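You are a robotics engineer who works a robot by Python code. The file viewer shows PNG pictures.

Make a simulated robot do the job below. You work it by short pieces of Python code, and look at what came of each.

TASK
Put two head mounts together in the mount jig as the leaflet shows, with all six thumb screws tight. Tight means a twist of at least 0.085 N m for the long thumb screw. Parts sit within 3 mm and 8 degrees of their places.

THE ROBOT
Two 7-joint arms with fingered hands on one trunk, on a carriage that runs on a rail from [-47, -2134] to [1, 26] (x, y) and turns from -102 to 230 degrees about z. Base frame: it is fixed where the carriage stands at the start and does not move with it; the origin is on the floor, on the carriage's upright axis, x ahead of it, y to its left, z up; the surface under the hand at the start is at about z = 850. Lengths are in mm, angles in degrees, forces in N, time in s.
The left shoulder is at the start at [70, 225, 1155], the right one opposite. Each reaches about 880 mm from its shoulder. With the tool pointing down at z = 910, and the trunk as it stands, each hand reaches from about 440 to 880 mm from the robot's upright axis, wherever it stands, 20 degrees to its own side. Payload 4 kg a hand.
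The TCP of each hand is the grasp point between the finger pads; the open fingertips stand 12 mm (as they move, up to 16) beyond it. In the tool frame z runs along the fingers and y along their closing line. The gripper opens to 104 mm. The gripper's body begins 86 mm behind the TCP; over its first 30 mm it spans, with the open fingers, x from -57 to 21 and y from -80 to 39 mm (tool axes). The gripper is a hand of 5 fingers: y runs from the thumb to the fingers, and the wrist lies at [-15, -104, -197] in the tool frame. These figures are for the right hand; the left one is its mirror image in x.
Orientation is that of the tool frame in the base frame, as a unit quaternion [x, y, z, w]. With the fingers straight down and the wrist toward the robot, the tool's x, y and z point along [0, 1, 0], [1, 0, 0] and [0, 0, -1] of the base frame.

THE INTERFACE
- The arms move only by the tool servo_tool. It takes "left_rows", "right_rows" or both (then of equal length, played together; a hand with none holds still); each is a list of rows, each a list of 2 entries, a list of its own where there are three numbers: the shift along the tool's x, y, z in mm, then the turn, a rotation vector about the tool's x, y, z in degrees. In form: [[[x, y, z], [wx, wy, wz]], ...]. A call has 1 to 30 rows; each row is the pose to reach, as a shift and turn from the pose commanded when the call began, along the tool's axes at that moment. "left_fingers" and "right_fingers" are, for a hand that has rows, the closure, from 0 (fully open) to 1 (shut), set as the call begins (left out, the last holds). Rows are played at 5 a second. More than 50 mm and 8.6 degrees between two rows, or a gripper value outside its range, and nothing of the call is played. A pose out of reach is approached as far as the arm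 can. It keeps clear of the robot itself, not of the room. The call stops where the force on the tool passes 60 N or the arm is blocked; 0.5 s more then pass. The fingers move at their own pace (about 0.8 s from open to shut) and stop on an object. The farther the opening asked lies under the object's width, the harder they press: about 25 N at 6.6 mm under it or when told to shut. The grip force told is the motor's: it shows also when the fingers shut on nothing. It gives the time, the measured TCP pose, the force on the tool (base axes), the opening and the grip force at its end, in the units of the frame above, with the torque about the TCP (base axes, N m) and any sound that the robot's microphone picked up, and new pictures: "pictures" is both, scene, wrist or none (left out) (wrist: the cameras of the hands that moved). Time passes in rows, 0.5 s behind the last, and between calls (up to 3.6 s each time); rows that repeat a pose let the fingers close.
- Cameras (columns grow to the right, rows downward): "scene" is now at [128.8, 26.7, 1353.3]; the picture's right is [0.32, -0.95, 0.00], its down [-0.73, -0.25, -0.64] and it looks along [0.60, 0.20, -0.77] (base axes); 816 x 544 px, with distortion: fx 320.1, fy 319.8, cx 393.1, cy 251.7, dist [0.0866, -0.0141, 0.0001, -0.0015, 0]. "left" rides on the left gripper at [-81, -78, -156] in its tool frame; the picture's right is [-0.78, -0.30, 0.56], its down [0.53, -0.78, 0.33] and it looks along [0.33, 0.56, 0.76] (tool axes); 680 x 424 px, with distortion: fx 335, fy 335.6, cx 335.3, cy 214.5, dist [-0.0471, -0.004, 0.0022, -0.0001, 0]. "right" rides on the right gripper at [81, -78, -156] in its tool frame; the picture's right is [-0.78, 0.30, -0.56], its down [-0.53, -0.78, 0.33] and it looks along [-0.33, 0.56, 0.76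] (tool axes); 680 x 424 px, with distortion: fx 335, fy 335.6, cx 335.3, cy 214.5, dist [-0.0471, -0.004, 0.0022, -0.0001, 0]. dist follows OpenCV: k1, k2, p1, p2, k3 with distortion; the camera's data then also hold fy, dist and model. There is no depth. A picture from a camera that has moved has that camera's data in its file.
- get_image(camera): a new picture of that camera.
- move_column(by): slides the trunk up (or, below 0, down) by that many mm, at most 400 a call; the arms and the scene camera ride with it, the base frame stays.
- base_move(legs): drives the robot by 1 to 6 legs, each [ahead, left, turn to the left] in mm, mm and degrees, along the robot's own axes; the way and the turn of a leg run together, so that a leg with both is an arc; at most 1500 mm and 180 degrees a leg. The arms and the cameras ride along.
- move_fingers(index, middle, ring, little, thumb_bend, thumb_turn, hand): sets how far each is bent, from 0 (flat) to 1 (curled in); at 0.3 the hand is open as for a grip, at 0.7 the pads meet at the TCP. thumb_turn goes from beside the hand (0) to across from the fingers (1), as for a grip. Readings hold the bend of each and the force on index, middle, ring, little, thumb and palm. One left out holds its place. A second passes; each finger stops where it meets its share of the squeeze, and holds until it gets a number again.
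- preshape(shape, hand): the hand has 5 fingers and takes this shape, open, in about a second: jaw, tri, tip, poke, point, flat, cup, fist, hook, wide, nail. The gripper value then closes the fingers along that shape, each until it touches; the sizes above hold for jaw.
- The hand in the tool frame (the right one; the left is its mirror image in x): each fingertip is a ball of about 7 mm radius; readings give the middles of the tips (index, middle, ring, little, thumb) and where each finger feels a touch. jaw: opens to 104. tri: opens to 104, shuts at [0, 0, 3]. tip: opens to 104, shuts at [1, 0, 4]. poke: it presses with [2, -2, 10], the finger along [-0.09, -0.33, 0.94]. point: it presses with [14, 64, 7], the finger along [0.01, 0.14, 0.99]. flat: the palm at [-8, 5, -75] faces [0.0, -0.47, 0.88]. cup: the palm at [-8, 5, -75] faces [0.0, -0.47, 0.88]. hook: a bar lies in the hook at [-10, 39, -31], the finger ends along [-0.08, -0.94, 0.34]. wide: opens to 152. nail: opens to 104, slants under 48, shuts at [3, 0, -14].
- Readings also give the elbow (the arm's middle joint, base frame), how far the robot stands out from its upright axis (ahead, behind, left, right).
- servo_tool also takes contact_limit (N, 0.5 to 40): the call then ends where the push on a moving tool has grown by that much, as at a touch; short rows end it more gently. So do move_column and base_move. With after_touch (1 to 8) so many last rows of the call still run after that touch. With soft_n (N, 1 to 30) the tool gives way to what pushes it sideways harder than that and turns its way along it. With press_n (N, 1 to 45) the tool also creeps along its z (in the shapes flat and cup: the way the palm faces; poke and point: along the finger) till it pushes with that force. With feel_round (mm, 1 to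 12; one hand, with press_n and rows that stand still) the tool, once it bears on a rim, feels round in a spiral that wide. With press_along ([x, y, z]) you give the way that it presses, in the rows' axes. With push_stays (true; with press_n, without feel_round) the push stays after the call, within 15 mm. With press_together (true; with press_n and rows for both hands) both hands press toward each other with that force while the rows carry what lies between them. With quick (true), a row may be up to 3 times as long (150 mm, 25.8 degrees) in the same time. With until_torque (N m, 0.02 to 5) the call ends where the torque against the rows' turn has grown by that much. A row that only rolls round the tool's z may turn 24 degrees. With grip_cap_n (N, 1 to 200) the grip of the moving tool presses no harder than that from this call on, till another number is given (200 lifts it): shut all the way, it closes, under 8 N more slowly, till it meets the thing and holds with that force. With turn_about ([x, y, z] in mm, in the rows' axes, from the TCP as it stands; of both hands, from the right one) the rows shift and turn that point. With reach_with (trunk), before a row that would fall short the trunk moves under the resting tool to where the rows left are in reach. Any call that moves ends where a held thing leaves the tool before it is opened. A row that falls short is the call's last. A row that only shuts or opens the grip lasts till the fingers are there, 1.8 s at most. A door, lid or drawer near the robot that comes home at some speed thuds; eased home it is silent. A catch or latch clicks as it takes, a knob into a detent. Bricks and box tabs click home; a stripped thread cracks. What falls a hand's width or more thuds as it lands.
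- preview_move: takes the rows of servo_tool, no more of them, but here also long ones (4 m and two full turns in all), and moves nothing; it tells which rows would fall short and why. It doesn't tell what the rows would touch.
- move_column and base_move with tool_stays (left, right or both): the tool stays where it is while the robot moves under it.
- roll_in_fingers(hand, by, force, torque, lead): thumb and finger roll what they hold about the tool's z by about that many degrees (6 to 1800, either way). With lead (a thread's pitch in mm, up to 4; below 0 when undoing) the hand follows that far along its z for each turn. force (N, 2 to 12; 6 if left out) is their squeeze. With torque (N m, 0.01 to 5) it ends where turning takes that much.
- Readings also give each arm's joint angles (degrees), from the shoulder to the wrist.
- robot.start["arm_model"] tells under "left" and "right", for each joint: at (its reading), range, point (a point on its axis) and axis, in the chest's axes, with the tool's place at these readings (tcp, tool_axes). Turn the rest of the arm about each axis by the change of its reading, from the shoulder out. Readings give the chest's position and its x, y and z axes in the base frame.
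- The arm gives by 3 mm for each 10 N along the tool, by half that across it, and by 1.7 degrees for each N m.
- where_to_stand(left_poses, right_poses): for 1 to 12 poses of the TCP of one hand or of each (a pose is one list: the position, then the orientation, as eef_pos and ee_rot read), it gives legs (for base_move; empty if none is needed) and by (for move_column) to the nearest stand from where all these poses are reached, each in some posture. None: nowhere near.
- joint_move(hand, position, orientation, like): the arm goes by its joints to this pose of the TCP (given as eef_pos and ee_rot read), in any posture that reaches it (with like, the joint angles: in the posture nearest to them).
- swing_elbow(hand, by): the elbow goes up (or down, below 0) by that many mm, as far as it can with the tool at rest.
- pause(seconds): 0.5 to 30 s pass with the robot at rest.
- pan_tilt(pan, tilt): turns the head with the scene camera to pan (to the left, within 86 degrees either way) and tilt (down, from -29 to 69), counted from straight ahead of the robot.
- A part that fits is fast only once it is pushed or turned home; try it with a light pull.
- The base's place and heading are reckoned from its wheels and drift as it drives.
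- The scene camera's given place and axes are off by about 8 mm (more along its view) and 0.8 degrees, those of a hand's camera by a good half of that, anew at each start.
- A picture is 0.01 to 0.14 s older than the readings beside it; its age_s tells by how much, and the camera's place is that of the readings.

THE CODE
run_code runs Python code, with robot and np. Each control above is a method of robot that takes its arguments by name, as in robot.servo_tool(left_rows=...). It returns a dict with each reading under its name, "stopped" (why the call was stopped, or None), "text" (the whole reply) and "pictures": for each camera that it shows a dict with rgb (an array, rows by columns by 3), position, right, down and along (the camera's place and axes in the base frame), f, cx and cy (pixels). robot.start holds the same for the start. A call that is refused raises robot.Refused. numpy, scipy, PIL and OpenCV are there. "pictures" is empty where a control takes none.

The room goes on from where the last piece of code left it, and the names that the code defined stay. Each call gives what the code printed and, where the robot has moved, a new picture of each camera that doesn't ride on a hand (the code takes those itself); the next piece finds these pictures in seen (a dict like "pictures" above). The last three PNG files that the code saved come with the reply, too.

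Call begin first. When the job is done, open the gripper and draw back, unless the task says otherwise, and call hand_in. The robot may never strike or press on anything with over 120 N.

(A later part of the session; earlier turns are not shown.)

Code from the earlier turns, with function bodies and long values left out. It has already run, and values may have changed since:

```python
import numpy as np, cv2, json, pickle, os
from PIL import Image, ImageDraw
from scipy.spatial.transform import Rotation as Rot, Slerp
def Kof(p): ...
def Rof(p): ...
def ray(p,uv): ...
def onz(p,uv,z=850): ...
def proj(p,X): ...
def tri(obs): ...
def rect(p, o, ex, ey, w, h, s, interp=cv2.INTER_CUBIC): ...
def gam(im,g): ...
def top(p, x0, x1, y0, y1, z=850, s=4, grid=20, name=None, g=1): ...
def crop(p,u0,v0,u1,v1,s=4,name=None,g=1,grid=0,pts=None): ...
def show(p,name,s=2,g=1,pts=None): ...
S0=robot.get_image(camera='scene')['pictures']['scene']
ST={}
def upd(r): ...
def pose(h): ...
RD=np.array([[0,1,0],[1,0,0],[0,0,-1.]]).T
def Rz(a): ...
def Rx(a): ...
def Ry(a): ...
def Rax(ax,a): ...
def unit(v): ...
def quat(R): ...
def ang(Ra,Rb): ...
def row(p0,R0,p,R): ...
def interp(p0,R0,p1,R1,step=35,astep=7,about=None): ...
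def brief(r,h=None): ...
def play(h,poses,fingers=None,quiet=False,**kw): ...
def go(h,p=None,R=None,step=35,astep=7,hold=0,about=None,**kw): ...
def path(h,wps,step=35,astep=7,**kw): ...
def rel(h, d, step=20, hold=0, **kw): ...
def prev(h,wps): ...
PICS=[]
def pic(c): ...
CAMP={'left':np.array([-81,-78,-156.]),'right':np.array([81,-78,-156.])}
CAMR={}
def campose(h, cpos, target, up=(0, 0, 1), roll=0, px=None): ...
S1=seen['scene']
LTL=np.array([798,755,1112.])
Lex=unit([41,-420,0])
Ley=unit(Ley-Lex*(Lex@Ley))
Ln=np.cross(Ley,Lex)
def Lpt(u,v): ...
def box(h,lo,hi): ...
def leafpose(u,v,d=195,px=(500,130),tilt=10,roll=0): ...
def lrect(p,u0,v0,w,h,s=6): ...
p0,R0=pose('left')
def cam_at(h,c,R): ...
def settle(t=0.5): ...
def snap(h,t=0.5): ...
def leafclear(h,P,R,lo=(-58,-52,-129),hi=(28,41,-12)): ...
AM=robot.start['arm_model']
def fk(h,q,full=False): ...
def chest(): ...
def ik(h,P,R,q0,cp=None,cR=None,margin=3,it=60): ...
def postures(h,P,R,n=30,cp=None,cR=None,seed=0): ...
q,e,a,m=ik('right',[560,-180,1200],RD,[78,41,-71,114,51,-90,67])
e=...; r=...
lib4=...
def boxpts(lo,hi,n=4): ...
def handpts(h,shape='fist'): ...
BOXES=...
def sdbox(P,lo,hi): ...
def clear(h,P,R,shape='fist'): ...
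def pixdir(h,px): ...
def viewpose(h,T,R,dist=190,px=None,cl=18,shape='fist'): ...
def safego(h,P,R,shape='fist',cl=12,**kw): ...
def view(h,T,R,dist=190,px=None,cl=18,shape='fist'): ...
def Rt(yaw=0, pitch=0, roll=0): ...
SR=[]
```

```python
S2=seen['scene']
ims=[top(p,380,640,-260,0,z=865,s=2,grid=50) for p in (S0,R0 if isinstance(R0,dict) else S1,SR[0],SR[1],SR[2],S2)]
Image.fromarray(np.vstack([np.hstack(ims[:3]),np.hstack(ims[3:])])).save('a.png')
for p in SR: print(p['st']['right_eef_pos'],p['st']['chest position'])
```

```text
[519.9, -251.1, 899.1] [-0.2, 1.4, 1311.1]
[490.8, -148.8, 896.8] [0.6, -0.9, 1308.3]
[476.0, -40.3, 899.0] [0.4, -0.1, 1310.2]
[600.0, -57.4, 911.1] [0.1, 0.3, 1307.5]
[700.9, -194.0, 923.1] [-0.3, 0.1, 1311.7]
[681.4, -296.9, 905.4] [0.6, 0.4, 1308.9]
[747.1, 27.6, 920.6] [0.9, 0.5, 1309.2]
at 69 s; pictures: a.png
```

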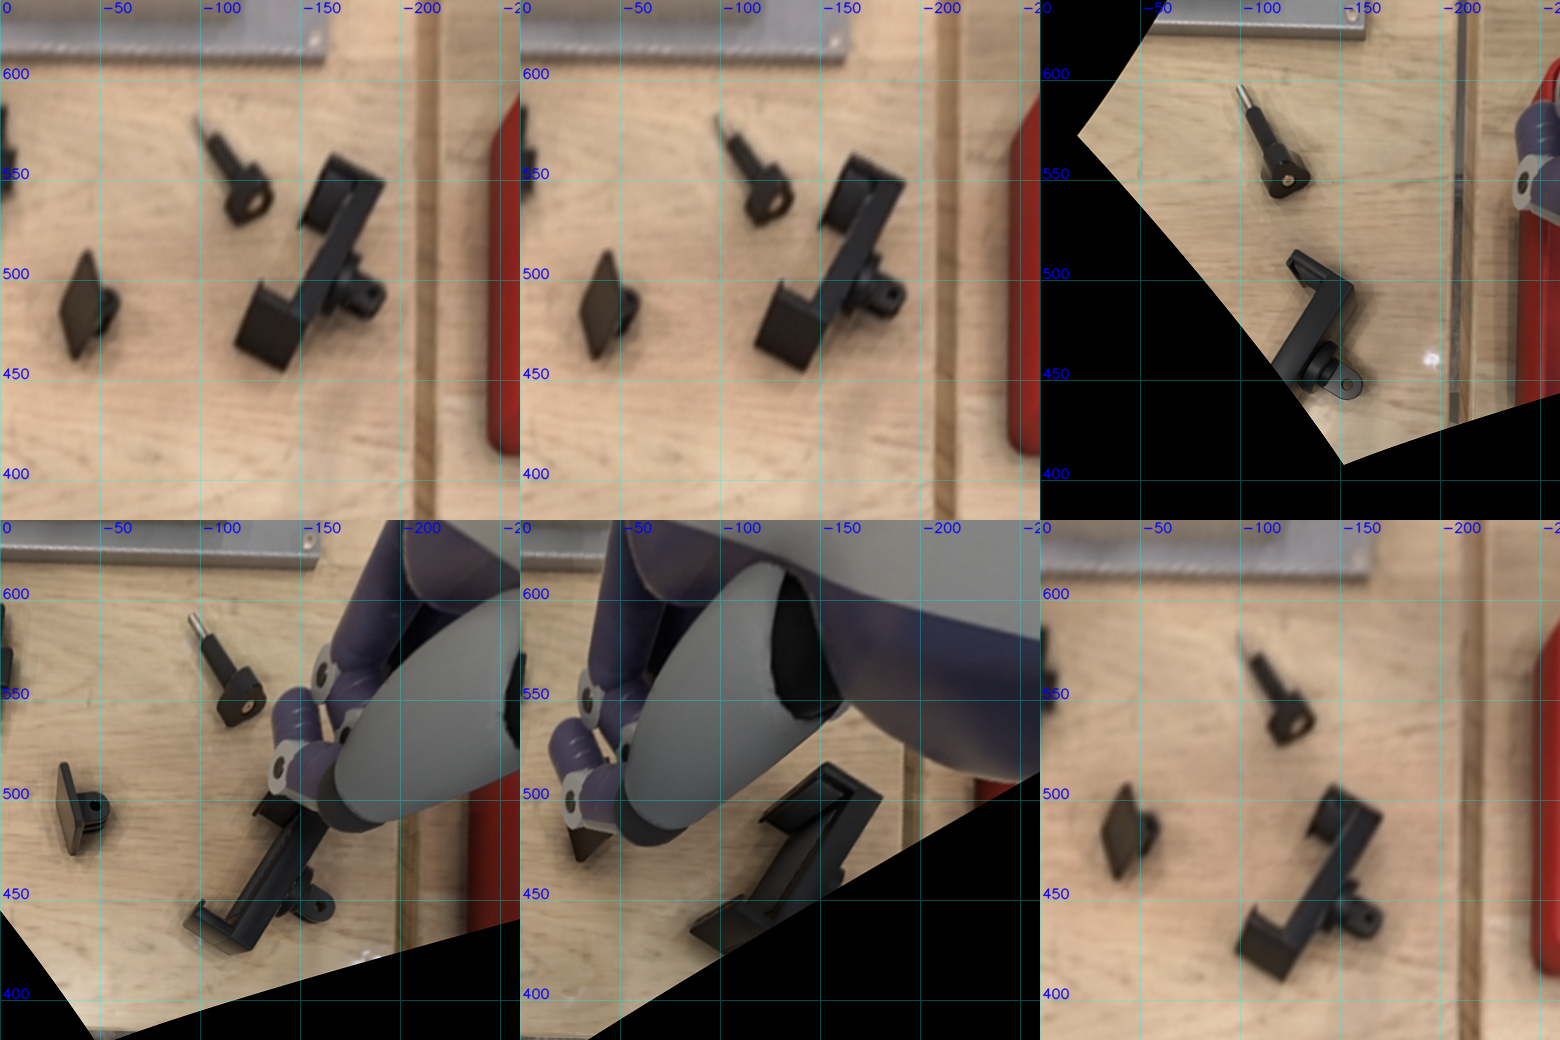

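```python
for T,R in (([620,230,860],Rt(40,10)),([600,290,865],Rt(50,15)),([490,280,890],Rt(45,10)),([490,200,890],Rt(20,0)),([490,290,890],Rt(20,35)),([560,60,860],Rt(0,30))):
    SR.append(view('right',T,R))
go('right',[560,-200,1100],RD,quiet=True)
show(SR[7],'a.png'); show(SR[9],'b.png'); show(SR[11],'c.png')
```

```text
OFF target by [-2.  -2.4  3.3] 0.2
pic 24 right T [620 230 860] dist 240 q [70.0, 2.0, -94.0, 56.0, 51.0, -32.0, 32.0]
  OFF target by [ 3.3 -0.4 -0.4] 0.3
pic 25 right T [600 290 865] dist 240 q [68.0, -8.0, -94.0, 42.0, 69.0, -21.0, 8.0]
  OFF target by [-2.9 -1.5  2.5] 0.3
pic 26 right T [490 280 890] dist 220 q [64.0, 2.0, -90.0, 77.0, 32.0, -46.0, 46.0]
pic 27 right T [490 200 890] dist 210 q [60.0, 9.0, -87.0, 90.0, 27.0, -72.0, 66.0]
pic 28 right T [490 290 890] dist 275 q [50.0, 5.0, -101.0, 102.0, -24.0, -82.0, 91.0]
  OFF target by [-4.1 -0.5  0.5] 0.5
pic 29 right T [560  60 860] dist 265 q [48.0, 30.0, -98.0, 115.0, -22.0, -88.0, 98.0]
at 83 s; pictures: scene, a.png, b.png, c.png
```

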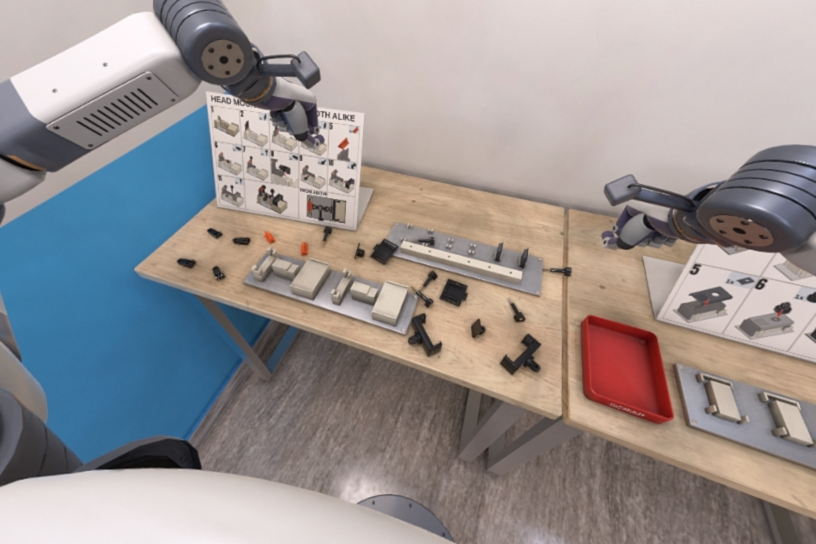

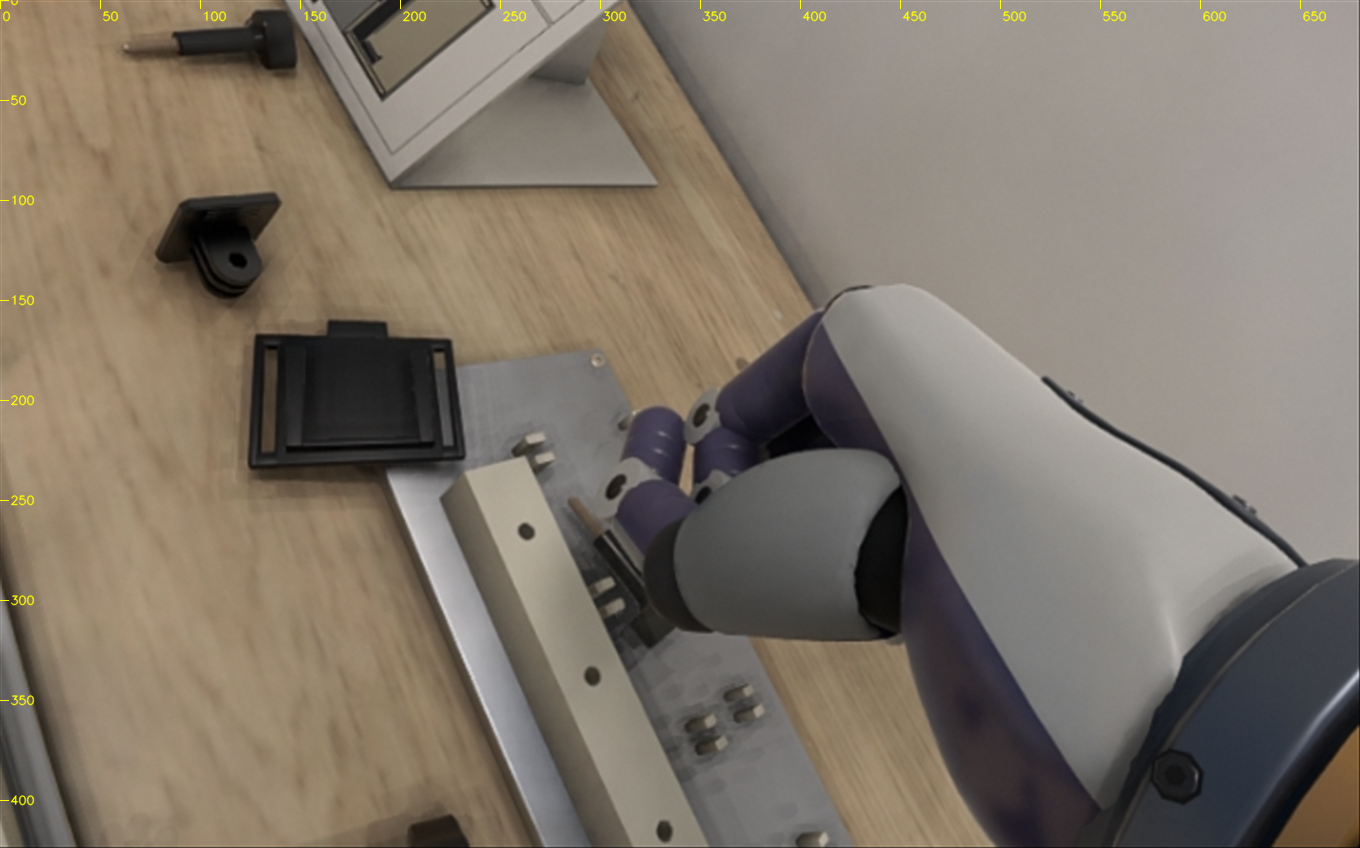

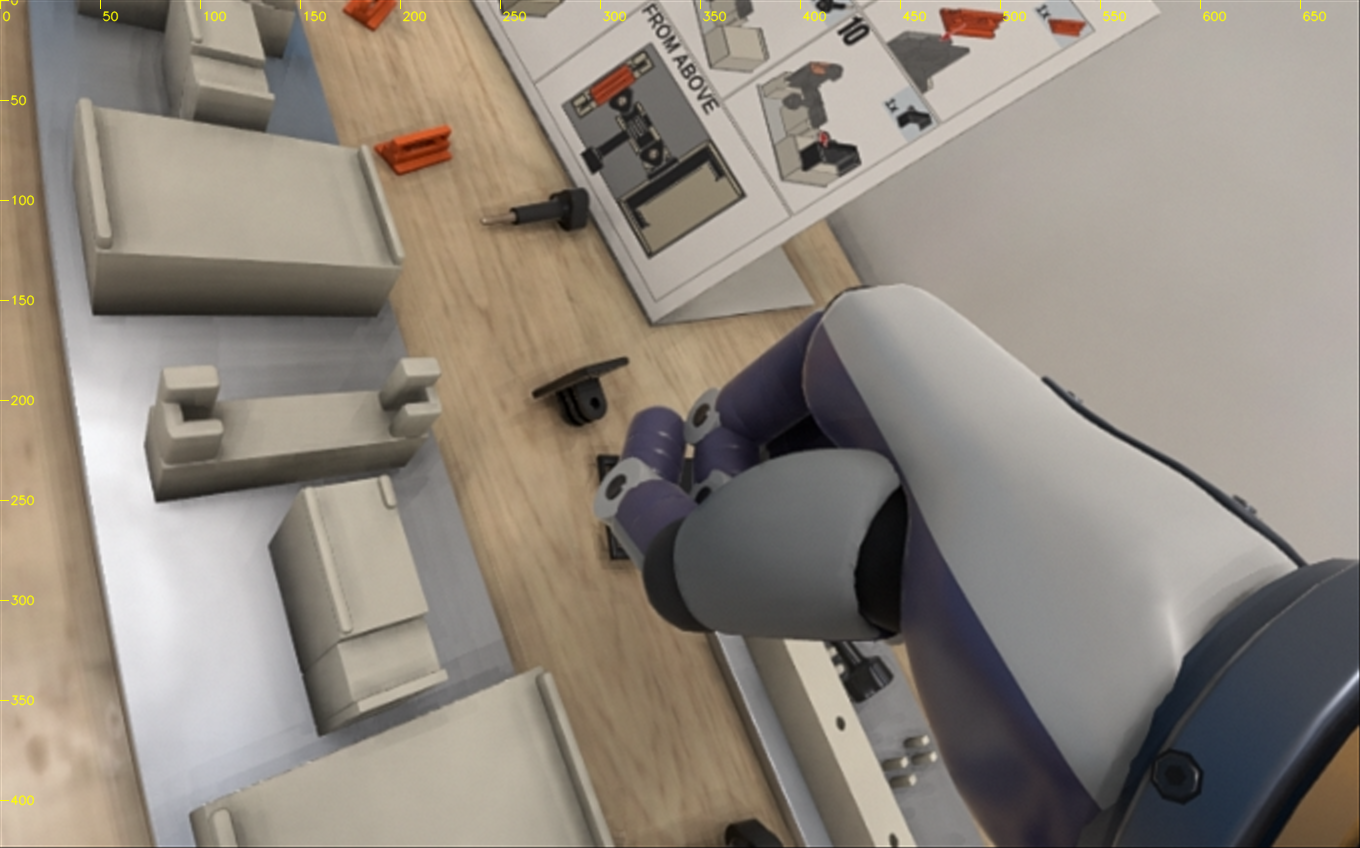

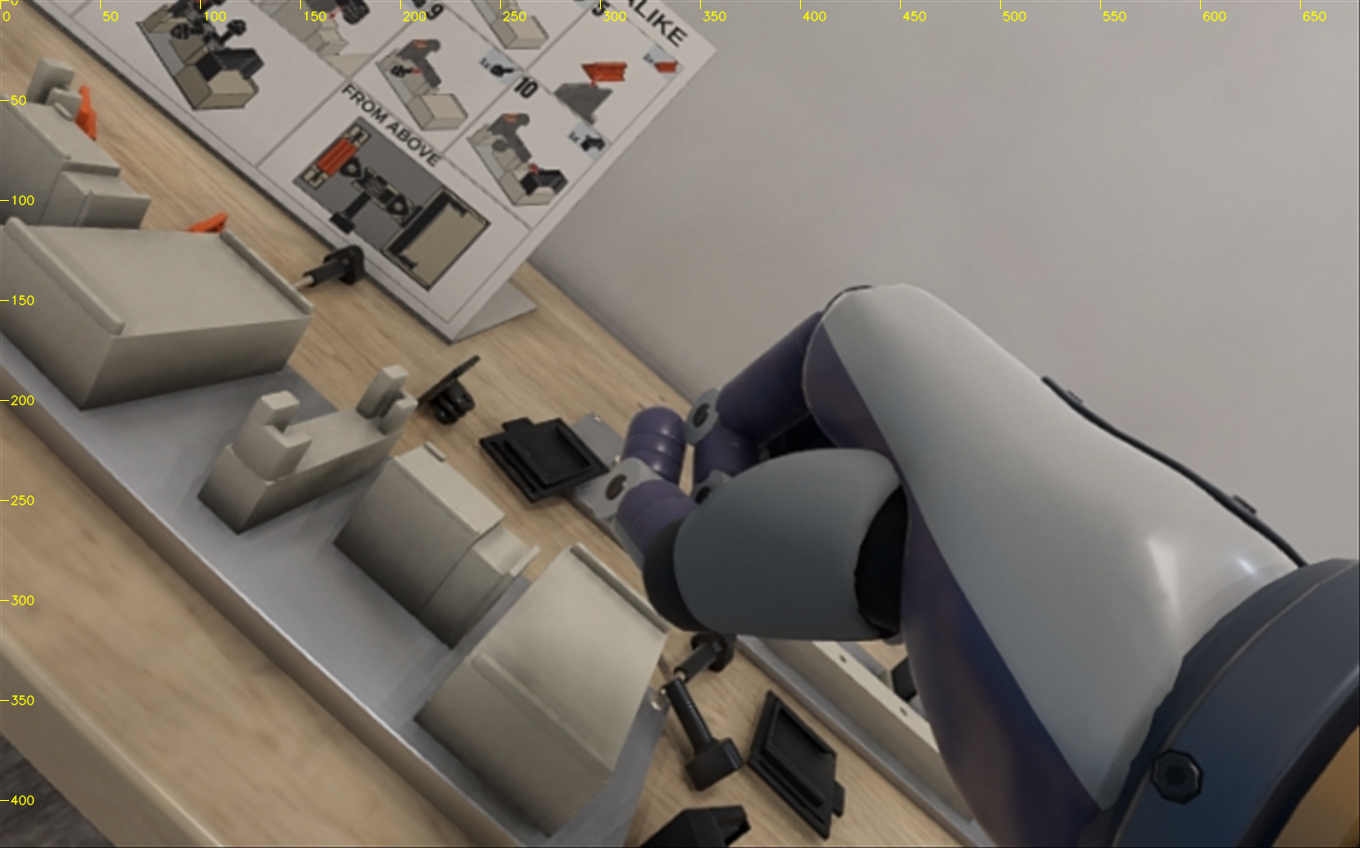

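```python
SL=[]
for T,R in (([490,280,890],Rt(0,0)),([490,280,890],Rt(-45,10)),([490,180,890],Rt(-30,10)),([600,260,865],Rt(-50,10)),([490,490,890],Rt(-45,10)),([490,490,890],Rt(0,30)),([490,400,890],Rt(-20,0)),([575,480,860],Rt(-70,10)),([445,590,860],Rt(0,0)),([445,680,860],Rt(-20,0)),([545,640,860],Rt(-40,20)),([445,630,860],Rt(40,10))):
    SL.append(view('left',T,R))
show(SL[5],'a.png'); show(SL[8],'b.png'); show(SL[10],'c.png')
```

```text
pic 30 left T [490 280 890] dist 210 q [44.0, 78.0, -72.0, 112.0, 38.0, -42.0, 56.0]
pic 31 left T [490 280 890] dist 220 q [49.0, 70.0, -71.0, 86.0, 117.0, -33.0, -55.0]
  OFF target by [-3.   0.4  0.5] 0.3
pic 32 left T [490 180 890] dist 220 q [50.0, 70.0, -77.0, 108.0, 52.0, -25.0, 22.0]
pic 33 left T [600 260 865] dist 265 q [60.0, 51.0, -71.0, 57.0, 121.0, -48.0, -67.0]
  OFF target by [ 5.8 -0.1 -1.5] 0.3
pic 34 left T [490 490 890] dist 200 q [51.0, 58.0, -60.0, 32.0, 133.0, -67.0, -94.0]
  OFF target by [-2.1  1.1  3. ] 0.4
pic 35 left T [490 490 890] dist 190 q [-28.0, 64.0, 8.0, 82.0, 161.0, -11.0, -98.0]
pic 36 left T [490 400 890] dist 210 q [18.0, 73.0, -32.0, 85.0, 88.0, -41.0, -24.0]
  no ik [661. 575. 982.] 86 4
pic 37 left T [445 590 860] dist 190 q [8.0, 72.0, -24.0, 54.0, 114.0, -38.0, -49.0]
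  no ik [486. 773. 880.] 65 2
  no ik [599. 730. 899.] 130 3
pic 38 left T [445 630 860] dist 195 q [-36.0, 58.0, 25.0, 84.0, 35.0, -32.0, 41.0]
Traceback (most recent call last):
  File "code18", line 5, in <module>
    show(SL[5],'a.png'); show(SL[8],'b.png'); show(SL[10],'c.png')
                                              ~~~~^^^^^^^^^^^^^^^^
TypeError: 'NoneType' object is not subscriptable
at 106 s; pictures: scene, a.png, b.png
```

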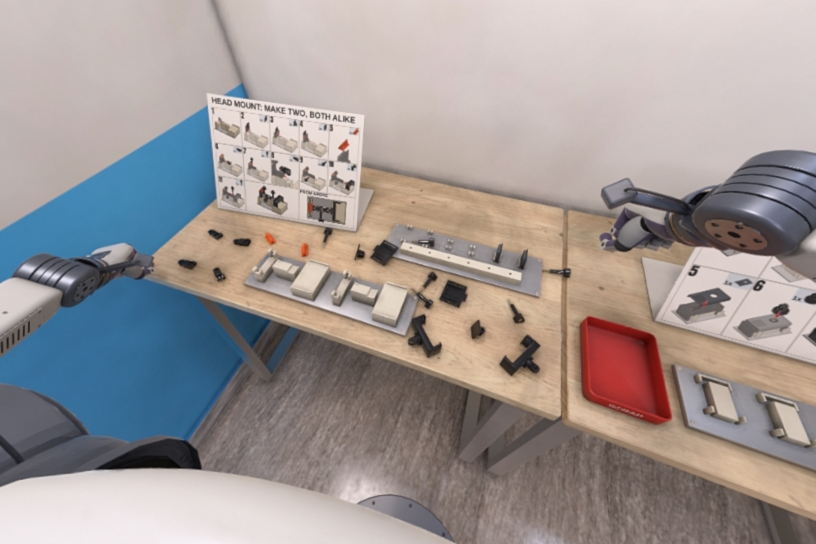

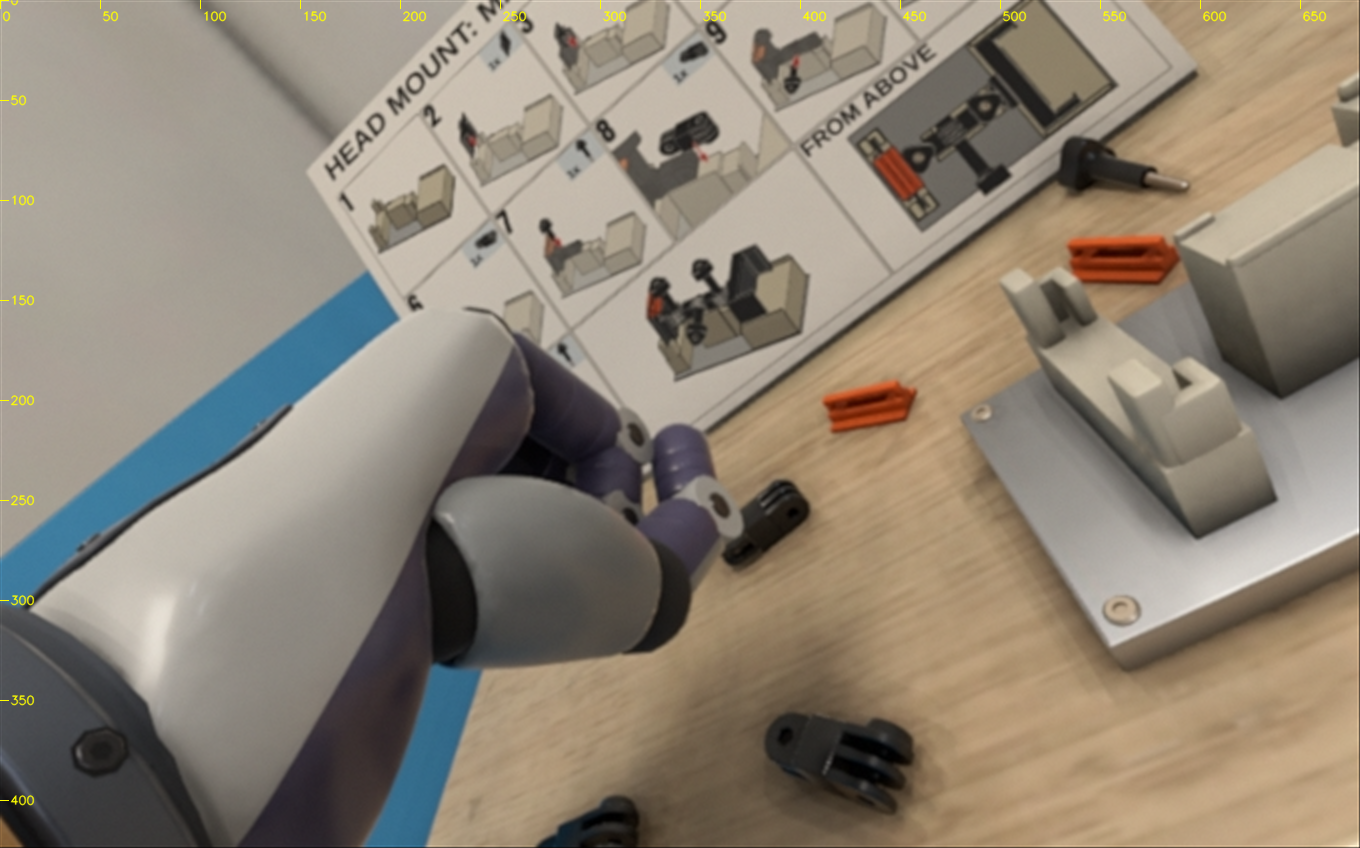

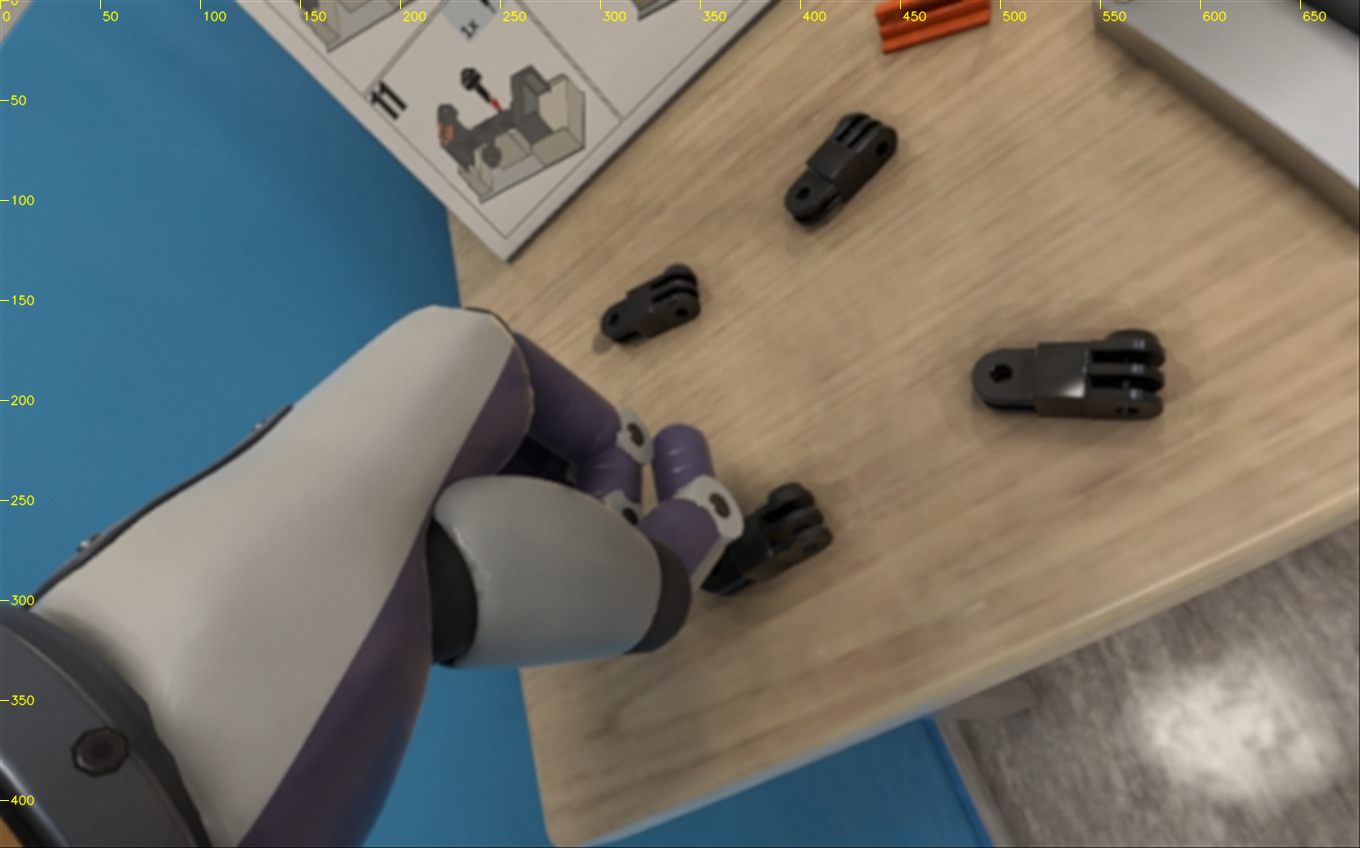

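```python
import os; print(os.cpu_count())
lib5 = r'''
from scipy import ndimage as ndi
from scipy.optimize import least_squares
def woodmask(rgb):
    f=cv2.GaussianBlur(rgb.astype(np.float32),(0,0),1.0)+1
    r,g,b=f[...,0],f[...,1],f[...,2]
    m=(b/r<0.80)&(b/r>0.5)&(g/r>0.74)&(g/r<0.93)&(r>85)
    m=ndi.binary_opening(ndi.binary_closing(m,iterations=2),iterations=2)
    return ndi.binary_erosion(m,iterations=3)
OX0,OX1,OY0,OY1,OS=385,945,-330,770,2.0
def ortho(p,z):
    W,H=int((OY1-OY0)*OS),int((OX1-OX0)*OS)
    u,v=np.meshgrid(np.arange(W),np.arange(H))
    X=np.stack([OX1-v/OS,OY1-u/OS,np.full(u.shape,float(z))],-1)
    uv=proj(p,X.reshape(-1,3)).reshape(H,W,2).astype(np.float32)
    g=np.log(p['rgb'].astype(np.float32).mean(2)+5)
    im=cv2.remap(g,uv[...,0],uv[...,1],cv2.INTER_CUBIC)
    m=cv2.remap(woodmask(p['rgb']).astype(np.float32),uv[...,0],uv[...,1],cv2.INTER_LINEAR)>0.99
    d=X-p['position']; dist=np.linalg.norm(d,axis=2); res=dist**2/np.abs(d[...,2])/335
    m&=(res<2.0)&(np.abs(X[...,1]+207)>14)
    mf=m.astype(np.float32)
    def gb(s): return cv2.GaussianBlur(im*mf,(0,0),s)/(cv2.GaussianBlur(mf,(0,0),s)+1e-6)
    hp=(gb(1.2)-gb(5))*mf
    return hp.astype(np.float32),m,res.astype(np.float32)
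def oxy(u,v): return OX1-v/OS,OY1-u/OS
def match(A,B,sr=16,hw=22,stp=22,minc=0.6):
    a,ma=A[:2]; b,mb=B[:2]
    k=np.ones((2*hw+1,2*hw+1),np.float32)/(2*hw+1)**2
    ov=cv2.boxFilter((ma&mb).astype(np.float32),-1,(2*hw+1,2*hw+1))>0.93
    out=[]
    H,W=a.shape
    for v in range(hw+sr,H-hw-sr-1,stp):
        for u in np.nonzero(ov[v,hw+sr:W-hw-sr-1:stp])[0]*stp+hw+sr:
            c=cv2.matchTemplate(b[v-hw-sr:v+hw+sr+1,u-hw-sr:u+hw+sr+1],a[v-hw:v+hw+1,u-hw:u+hw+1],cv2.TM_CCOEFF_NORMED)
            j,i=np.unravel_index(c.argmax(),c.shape)
            if c[j,i]<minc or min(i,j)<1 or max(i,j)>2*sr-1: continue
            g=np.array([c[j,i+1]-c[j,i-1],c[j+1,i]-c[j-1,i]])/2
            hxy=(c[j+1,i+1]+c[j-1,i-1]-c[j+1,i-1]-c[j-1,i+1])/4
            Hs=-np.array([[c[j,i+1]+c[j,i-1]-2*c[j,i],hxy],[hxy,c[j+1,i]+c[j-1,i]-2*c[j,i]]])
            w,V=np.linalg.eigh(Hs)
            if w[0]<0.002: continue
            d=np.linalg.solve(Hs,g)
            if np.abs(d).max()>1.2: continue
            Wt=(V*np.sqrt(w/(1.02-c[j,i])))@V.T
            out.append((u,v,u+i-sr+d[0],v+j-sr+d[1],c[j,i],Wt[0,0],Wt[0,1],Wt[1,1]))
    return np.array(out).reshape(-1,8)
def withpose(p,pos,R):
    q=dict(p); q['position']=np.array(pos,float); q['right'],q['down'],q['along']=R[:,0],R[:,1],R[:,2]; return q
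def perturb(p,x):
    R=Rof(p); return withpose(p,p['position']+R@x[:3],R@Rot.from_rotvec(np.radians(x[3:6])).as_matrix())
'''
open('lib5.py','w').write(lib5); exec(lib5)
import time; t0=time.time()
IDS=list(range(10,39))
ZT=850.
OR={i:ortho(PICS[i],ZT) for i in IDS}
print(time.time()-t0)
M={}
for i in IDS:
    for j in IDS:
        if j>i and (OR[i][1]&OR[j][1]).sum()>4000:
            m=match(OR[i],OR[j],sr=20)
            if len(m)>=3: M[i,j]=m
print(time.time()-t0,len(M),sum(len(m) for m in M.values()))
for k in list(M)[::12]: m=M[k]; print(k,len(m),np.median(m[:,2:4]-m[:,:2],0)/OS,np.median(m[:,4]).round(2))
Image.fromarray(np.vstack([np.clip(OR[i][0][400:,:1600]*2500+128,0,255).astype(np.uint8) for i in (37,26)])).save('a.png')
```

```text
2
16.80880355834961
26.932796716690063 204 11902
(10, 11) 151 [ 0.65 -1.79] 0.96
(11, 15) 11 [1.67 1.13] 0.91
(12, 24) 33 [-5.73 -1.62] 0.94
(12, 38) 34 [ 4.19 -0.02] 0.91
(13, 33) 127 [-3.58  0.66] 0.96
(14, 26) 92 [-6.91  0.07] 0.94
(15, 20) 23 [-7.34 -3.42] 0.97
(15, 35) 7 [-1.33  2.55] 0.91
(16, 30) 27 [0.69 0.5 ] 0.92
(18, 27) 48 [-1.04  1.55] 0.93
(20, 22) 3 [ 0.6  -5.08] 0.9
(21, 23) 59 [1.25 3.82] 0.97
(24, 31) 82 [0.19 1.68] 0.91
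(25, 36) 97 [4.4 0.6] 0.92
(27, 32) 55 [4.74 1.84] 0.89
(30, 34) 44 [-5.27  0.11] 0.94
(33, 34) 28 [-1.97  0.8 ] 0.95
at 106 s; pictures: a.png
```

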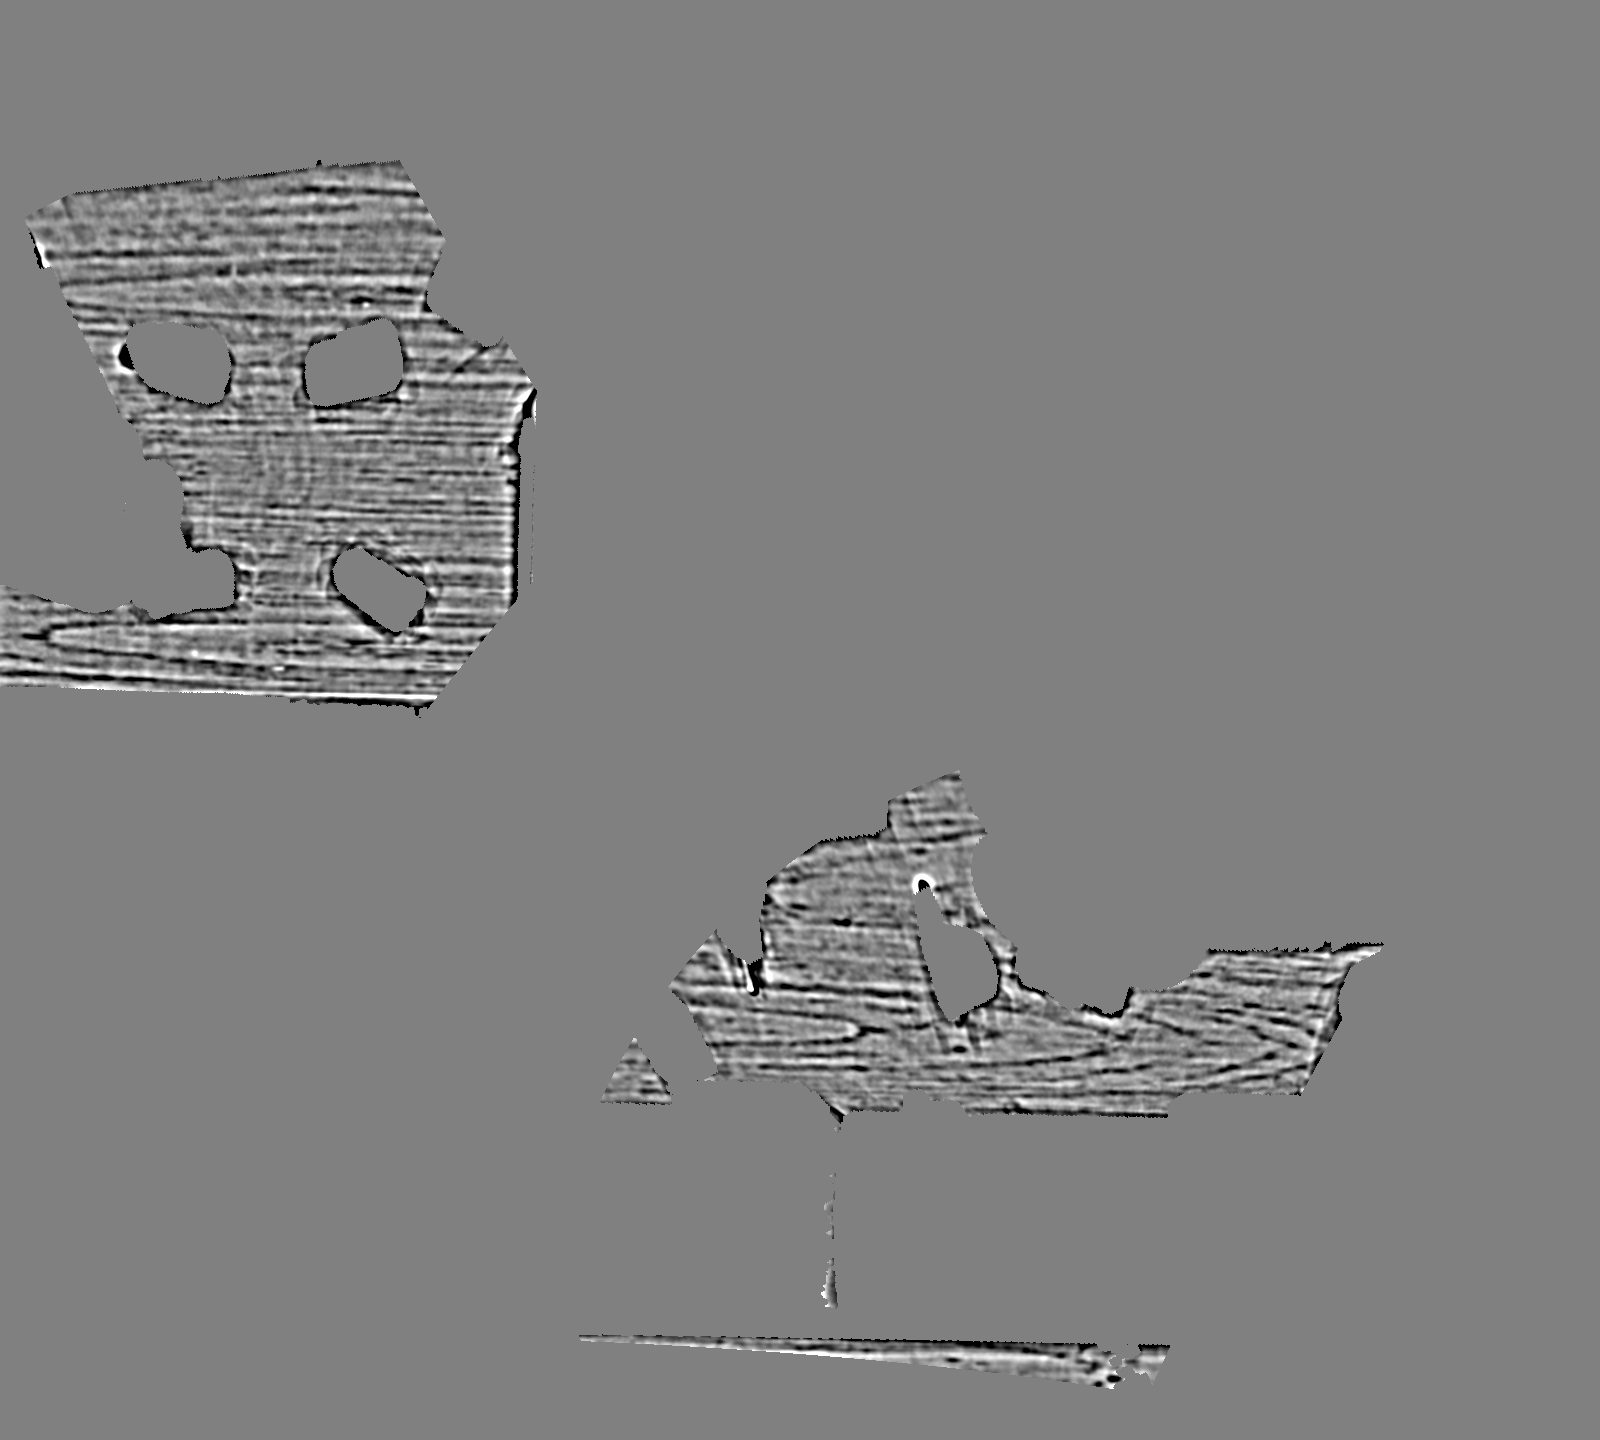

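```python
lib6 = r'''
def camrays(p,uv):
    return ray(p,uv)@Rof(p)
def build(M,cams,z):
    D=[]
    for (i,j),m in M.items():
        Xa=np.c_[np.array(oxy(m[:,0],m[:,1])).T,np.full(len(m),z)]; Xb=np.c_[np.array(oxy(m[:,2],m[:,3])).T,np.full(len(m),z)]
        da=(Xa-cams[i]['position'])@Rof(cams[i]); db=(Xb-cams[j]['position'])@Rof(cams[j])
        D.append((np.full(len(m),i),np.full(len(m),j),da,db,m[:,5:8]))
    return [np.concatenate([d[k] for d in D]) for k in range(5)]
def solveBA(D,IDS,x0=None,sp=0.7,sa=0.12,iters=8):
    I,J,da,db,Wt=D; idx={k:n for n,k in enumerate(IDS)}; Ii=np.array([idx[k] for k in I]); Ji=np.array([idx[k] for k in J])
    N=len(IDS); P0=np.array([PICS[k]['position'] for k in IDS]); R0=np.array([Rof(PICS[k]) for k in IDS]); side=np.array([PICS[k]['cam']=='right' for k in IDS]).astype(int)
    def poses(x):
        he=x[:12].reshape(2,6)[side]; d=x[15:].reshape(N,6)+he
        return P0+np.einsum('nij,nj->ni',R0,d[:,:3]), R0@Rot.from_rotvec(np.radians(d[:,3:])).as_matrix()
    def res(x):
        P,R=poses(x); n=np.array([-x[13]/1000,-x[14]/1000,1.]); c=n@[600,250,850+x[12]]
        def g(ii,d):
            w=np.einsum('nij,nj->ni',R[ii],d); o=P[ii]; return o+w*((c-o@n)/(w@n))[:,None]
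        e=g(Ii,da)-g(Ji,db); du=-e[:,1]*OS; dv=-e[:,0]*OS
        return np.c_[Wt[:,0]*du+Wt[:,1]*dv,Wt[:,1]*du+Wt[:,2]*dv],e
    sig=np.r_[[5,5,5,.6,.6,.6]*2,10,0.3,0.3,[sp,sp,sp,sa,sa,sa]*N]
    x=np.zeros(len(sig)) if x0 is None else x0.copy()
    import scipy.sparse as sp_
    for it in range(iters):
        r,e=res(x); s=max(np.median(np.linalg.norm(r,axis=1)),0.05)
        w=1/np.sqrt(1+(np.linalg.norm(r,axis=1)/(2*s))**2)/s/3
        cols=[]
        for k in range(len(x)):
            y=x.copy(); y[k]+=1e-4; cols.append((((res(y)[0]-r)/1e-4)*w[:,None]).ravel())
        Jm=np.array(cols).T; H=Jm.T@Jm+np.diag(1/sig**2)
        dx=-np.linalg.solve(H,Jm.T@(r*w[:,None]).ravel()+x/sig**2); x+=dx
    r,e=res(x); print('med err mm',np.median(np.abs(e[:,:2]),0),'step',np.abs(dx).max())
    print('HE',x[:12].reshape(2,6),'table',x[12:15],'sd',np.sqrt(np.diag(np.linalg.inv(H)))[:15])
    d=x[15:].reshape(N,6); print('delta rms',d.std(0))
    P,R=poses(x)
    return x,{k:withpose(PICS[k],P[n],R[n]) for n,k in enumerate(IDS)}
'''
open('lib6.py','w').write(lib6); exec(lib6)
t0=time.time()
D=build(M,{i:PICS[i] for i in IDS},ZT)
xba,CB=solveBA(D,IDS,iters=6); print(time.time()-t0)
ZT=850+xba[12]
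OR={i:ortho(CB[i],ZT) for i in IDS}
M={}
for i in IDS:
    for j in IDS:
        if j>i and (OR[i][1]&OR[j][1]).sum()>3000:
            m=match(OR[i],OR[j],sr=5,hw=16,stp=18,minc=0.75)
            if len(m)>=3: M[i,j]=m
D=build(M,CB,ZT); print(len(D[0]))
xba,CB=solveBA(D,IDS,xba,iters=3); print(time.time()-t0)
print(np.c_[IDS,xba[15:].reshape(-1,6)])
```

```text
med err mm [0.03 0.1 ] step 0.0021921078454727517
HE [[-2.59 -2.55  1.7   0.01 -0.08 -0.01]
 [ 3.43  2.14  1.57 -0.07  0.21 -0.23]] table [ 0.54  0.01 -0.05] sd [0.67 0.5  0.65 0.04 0.04 0.05 0.67 0.62 0.61 0.05 0.04 0.05 0.84 0.29 0.28]
delta rms [0.49 0.56 0.49 0.06 0.05 0.04]
2.5036966800689697
20263
med err mm [0.04 0.11] step 0.00919629674596825
HE [[-2.39 -2.48  1.75  0.01 -0.08 -0.01]
 [ 3.22  2.11  1.54 -0.08  0.21 -0.23]] table [ 0.54  0.02 -0.05] sd [0.66 0.5  0.65 0.04 0.04 0.05 0.67 0.61 0.61 0.05 0.04 0.05 0.84 0.29 0.28]
delta rms [0.52 0.57 0.5  0.06 0.05 0.04]
32.01379871368408
[[10.    0.51 -0.6  -0.48  0.09 -0.06 -0.01]
 [11.    1.07  0.53 -0.11 -0.02 -0.06  0.03]
 [12.    0.89 -0.29  0.27  0.05  0.05 -0.04]
 [13.    0.09  0.76  0.12 -0.07 -0.01 -0.07]
 [14.   -1.07  0.62  0.39 -0.02  0.06  0.03]
 [15.    0.05 -0.46 -0.55 -0.03 -0.1  -0.04]
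 [16.   -0.64  0.42 -0.49  0.01 -0.   -0.01]
 [17.    0.28  0.75 -0.11 -0.03  0.02 -0.  ]
 [18.   -0.41 -1.61  0.62  0.02  0.05 -0.  ]
 [19.    0.89 -0.16  0.49  0.12  0.    0.05]
 [20.    0.12  0.75  0.37  0.15  0.05 -0.  ]
 [21.   -0.17  0.18  0.03 -0.06 -0.05 -0.04]
 [22.    0.22  0.08 -0.78  0.03 -0.1  -0.06]
 [23.   -0.28  0.23  0.29 -0.03 -0.11  0.03]
 [24.   -0.81 -0.68  0.54 -0.04 -0.03 -0.02]
 [25.    0.53  0.16 -0.49  0.02  0.03  0.03]
 [26.   -0.08 -0.05 -0.52 -0.06  0.1   0.01]
 [27.   -0.08  0.31  0.42  0.01  0.05  0.03]
 [28.    0.03  0.66 -0.04 -0.09  0.04  0.01]
 [29.   -0.16 -0.57 -0.78 -0.05 -0.03 -0.05]
 [30.   -0.85 -0.01  0.17 -0.04  0.06 -0.02]
 [31.    0.   -0.78  0.02  0.04  0.04 -0.07]
 [32.    0.29  0.51 -0.56 -0.04  0.07 -0.01]
 [33.    0.03  0.45  0.7  -0.05 -0.   -0.02]
 [34.   -0.36 -0.66 -0.7  -0.04  0.01  0.07]
 [35.   -0.05  0.04  1.16  0.08  0.04  0.03]
 [36.   -0.06 -0.03  0.55 -0.01 -0.07  0.01]
 [37.    0.72  0.2  -0.03  0.1  -0.03  0.05]
 [38.   -0.67 -0.75 -0.43 -0.05 -0.01  0.05]]
at 106 s; pictures: none, as the robot has not moved
```

```python
HE={'left':xba[:6].copy(),'right':xba[6:12].copy()}; ZT=850+xba[12]
for h in ('left','right'):
    ps=[];rs=[]
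    for p in PICS:
        if p['cam']!=h: continue
        st=p['st']; p0=np.array(st[h+'_eef_pos']); Rt_=Rot.from_quat(st[h+'_ee_rot']).as_matrix()
        ps.append(Rt_.T@(p['position']-p0)); rs.append(Rt_.T@Rof(p))
    ps=np.array(ps); Rm=Rot.from_matrix(np.array(rs)).mean().as_matrix()
    print(h,ps.mean(0),ps.std(0),Rm)
    CAMP[h]=ps.mean(0)+Rm@HE[h][:3]; CAMR[h]=Rm@Rot.from_rotvec(np.radians(HE[h][3:])).as_matrix()
print(CAMP)
OR={i:ortho(CB[i],ZT) for i in IDS}
num=0;den=0
for i in IDS:
    hp,m,res=OR[i]; dt=cv2.distanceTransform(m.astype(np.uint8),cv2.DIST_L2,3); w=np.clip((dt-4)/14,0,1)/res**3
    num=num+np.clip(hp,-0.08,0.08)*w; den=den+w
MAP=((num/(den+1e-9)).astype(np.float32),den>0.02)
lib7 = r'''
def ortho_pts(p,z,uvs,hw):
    pass
def ortho_roi(p,z):
    # as ortho, but only over the seen part
    W,H=int((OY1-OY0)*OS),int((OX1-OX0)*OS)
    wm=woodmask(p['rgb'])
    st=8
    u,v=np.meshgrid(np.arange(0,W+st,st),np.arange(0,H+st,st))
    X=np.stack([OX1-v/OS,OY1-u/OS,np.full(u.shape,float(z))],-1)
    uv=proj(p,X.reshape(-1,3)).reshape(u.shape+(2,)); d=X-p['position']; res=(d**2).sum(2)/np.abs(d[...,2])/335
    ok=(uv[...,0]>0)&(uv[...,0]<wm.shape[1]-1)&(uv[...,1]>0)&(uv[...,1]<wm.shape[0]-1)&(res<2.6)
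    ok[ok]=wm[uv[ok][:,1].astype(int),uv[ok][:,0].astype(int)]
    hpf=np.zeros((H,W),np.float32); mf_=np.zeros((H,W),bool)
    if ok.sum()<10: return hpf,mf_
    u0,u1=max(0,u[ok].min()-st),min(W,u[ok].max()+st); v0,v1=max(0,v[ok].min()-st),min(H,v[ok].max()+st)
    u,v=np.meshgrid(np.arange(u0,u1),np.arange(v0,v1))
    X=np.stack([OX1-v/OS,OY1-u/OS,np.full(u.shape,float(z))],-1)
    uv=proj(p,X.reshape(-1,3)).reshape(u.shape+(2,)).astype(np.float32)
    g=np.log(p['rgb'].astype(np.float32).mean(2)+5)
    im=cv2.remap(g,uv[...,0],uv[...,1],cv2.INTER_CUBIC)
    m=cv2.remap(wm.astype(np.float32),uv[...,0],uv[...,1],cv2.INTER_LINEAR)>0.99
    d=X-p['position']; res=(d**2).sum(2)/np.abs(d[...,2])/335
    m&=(res<2.6)&(np.abs(X[...,1]+207)>14); mf=m.astype(np.float32)
    def gb(s): return cv2.GaussianBlur(im*mf,(0,0),s)/(cv2.GaussianBlur(mf,(0,0),s)+1e-6)
    hpf[v0:v1,u0:u1]=np.clip((gb(1.2)-gb(5))*mf,-0.08,0.08); mf_[v0:v1,u0:u1]=m
    return hpf,mf_
DRIFT={'R':np.eye(3),'t':np.zeros(3)}   # map = R @ reckoned + t
def nominal(p):
    q=perturb(p,HE[p['cam']]) if p['cam'] in HE else p
    return withpose(q,DRIFT['R']@q['position']+DRIFT['t'],DRIFT['R']@Rof(q))
def loc(p,verbose=True,sp=0.7,sa=0.07,sr=8,iters=1):
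    q0=nominal(p); q=q0; x=np.zeros(6); n=0; sd=np.array([sp]*3+[sa]*3)
    for it in range(iters):
        m=match(ortho_roi(q,ZT),MAP,sr=sr if it==0 else 5,hw=16,stp=14,minc=0.72)
        n=len(m)
        if n<6: break
        Xa=np.c_[np.array(oxy(m[:,0],m[:,1])).T,np.full(n,ZT)]; Xb=np.c_[np.array(oxy(m[:,2],m[:,3])).T,np.full(n,ZT)]
        da=(Xa-q['position'])@Rof(q); Wt=m[:,5:8]; sig=np.array([sp]*3+[sa]*3)
        def res(x):
            c=perturb(q0,x); w=da@Rof(c).T; o=c['position']; e=o+w*((ZT-o[2])/w[:,2])[:,None]-Xb
            du=-e[:,1]*OS; dv=-e[:,0]*OS
            return np.c_[Wt[:,0]*du+Wt[:,1]*dv,Wt[:,1]*du+Wt[:,2]*dv]
        for k in range(12):
            r=res(x); nr=np.linalg.norm(r,axis=1); s=max(np.median(nr),0.08); w=1/np.sqrt(1+(nr/(2*s))**2)/s/2.5
            J=np.array([((res(x+1e-4*np.eye(6)[j])-r)/1e-4*w[:,None]).ravel() for j in range(6)]).T
            H=J.T@J+np.diag(1/sig**2); x=x-np.linalg.solve(H,J.T@(r*w[:,None]).ravel()+x/sig**2)
        sd=np.sqrt(np.diag(np.linalg.inv(H))); q=perturb(q0,x)
    q=dict(q); q['nloc']=n; q['sd']=sd; q['raw']=p
    if p['cam'] in CAMR:
        h=p['cam']; q['tR']=Rof(q)@CAMR[h].T; q['tp']=q['position']-q['tR']@CAMP[h]
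    if verbose: print('loc',p['id'],p['cam'],'n',n,'d',x.round(2),'sd',sd[:3].max().round(2),'tcp',q.get('tp',np.zeros(3)).round(2))
    return q
'''
open('lib7.py','w').write(lib7); exec(lib7)
t0=time.time()
for i in (12,26,35,38): q=loc(PICS[i]); print((q['position']-CB[i]['position']))
print(time.time()-t0)
for i in IDS:
    h=PICS[i]['cam']; q=CB[i]; q['tR']=Rof(q)@CAMR[h].T; q['tp']=q['position']-q['tR']@CAMP[h]
pickle.dump((HE,ZT,CAMP,CAMR,MAP),open('calib.pkl','wb'))
show(CB[30],'a.png');show(CB[31],'b.png');show(CB[27],'c.png')
```

```text
left [ -81.35  -77.5  -155.07] [0.92 0.91 0.67] [[-0.78  0.53  0.33]
 [-0.3  -0.78  0.56]
 [ 0.56  0.33  0.76]]
right [  81.08  -77.48 -155.83] [0.79 0.87 0.74] [[-0.78 -0.53 -0.33]
 [ 0.3  -0.78  0.56]
 [-0.56  0.33  0.76]]
{'left': array([ -80.24,  -73.89, -155.89]), 'right': array([  76.94,  -77.31, -155.75])}
loc 12 left n 591 d [ 0.88 -0.32  0.25  0.04  0.04 -0.04] sd 0.07 tcp [568.22 561.32 935.58]
[ 0.02 -0.02  0.03]
loc 26 right n 524 d [ 0.03  0.02 -0.55 -0.05  0.08  0.01] sd 0.13 tcp [552.12 196.55 938.45]
[ 0.05 -0.11  0.05]
loc 35 left n 594 d [-0.11  0.03  1.17  0.08  0.05  0.03] sd 0.07 tcp [484.05 591.55 913.54]
[0.01 0.05 0.03]
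loc 38 left n 561 d [-0.7  -0.75 -0.44 -0.05 -0.    0.05] sd 0.06 tcp [380.96 707.53 885.53]
[-0.02  0.02  0.02]
3.0180604457855225
at 106 s; pictures: a.png, b.png, c.png
```

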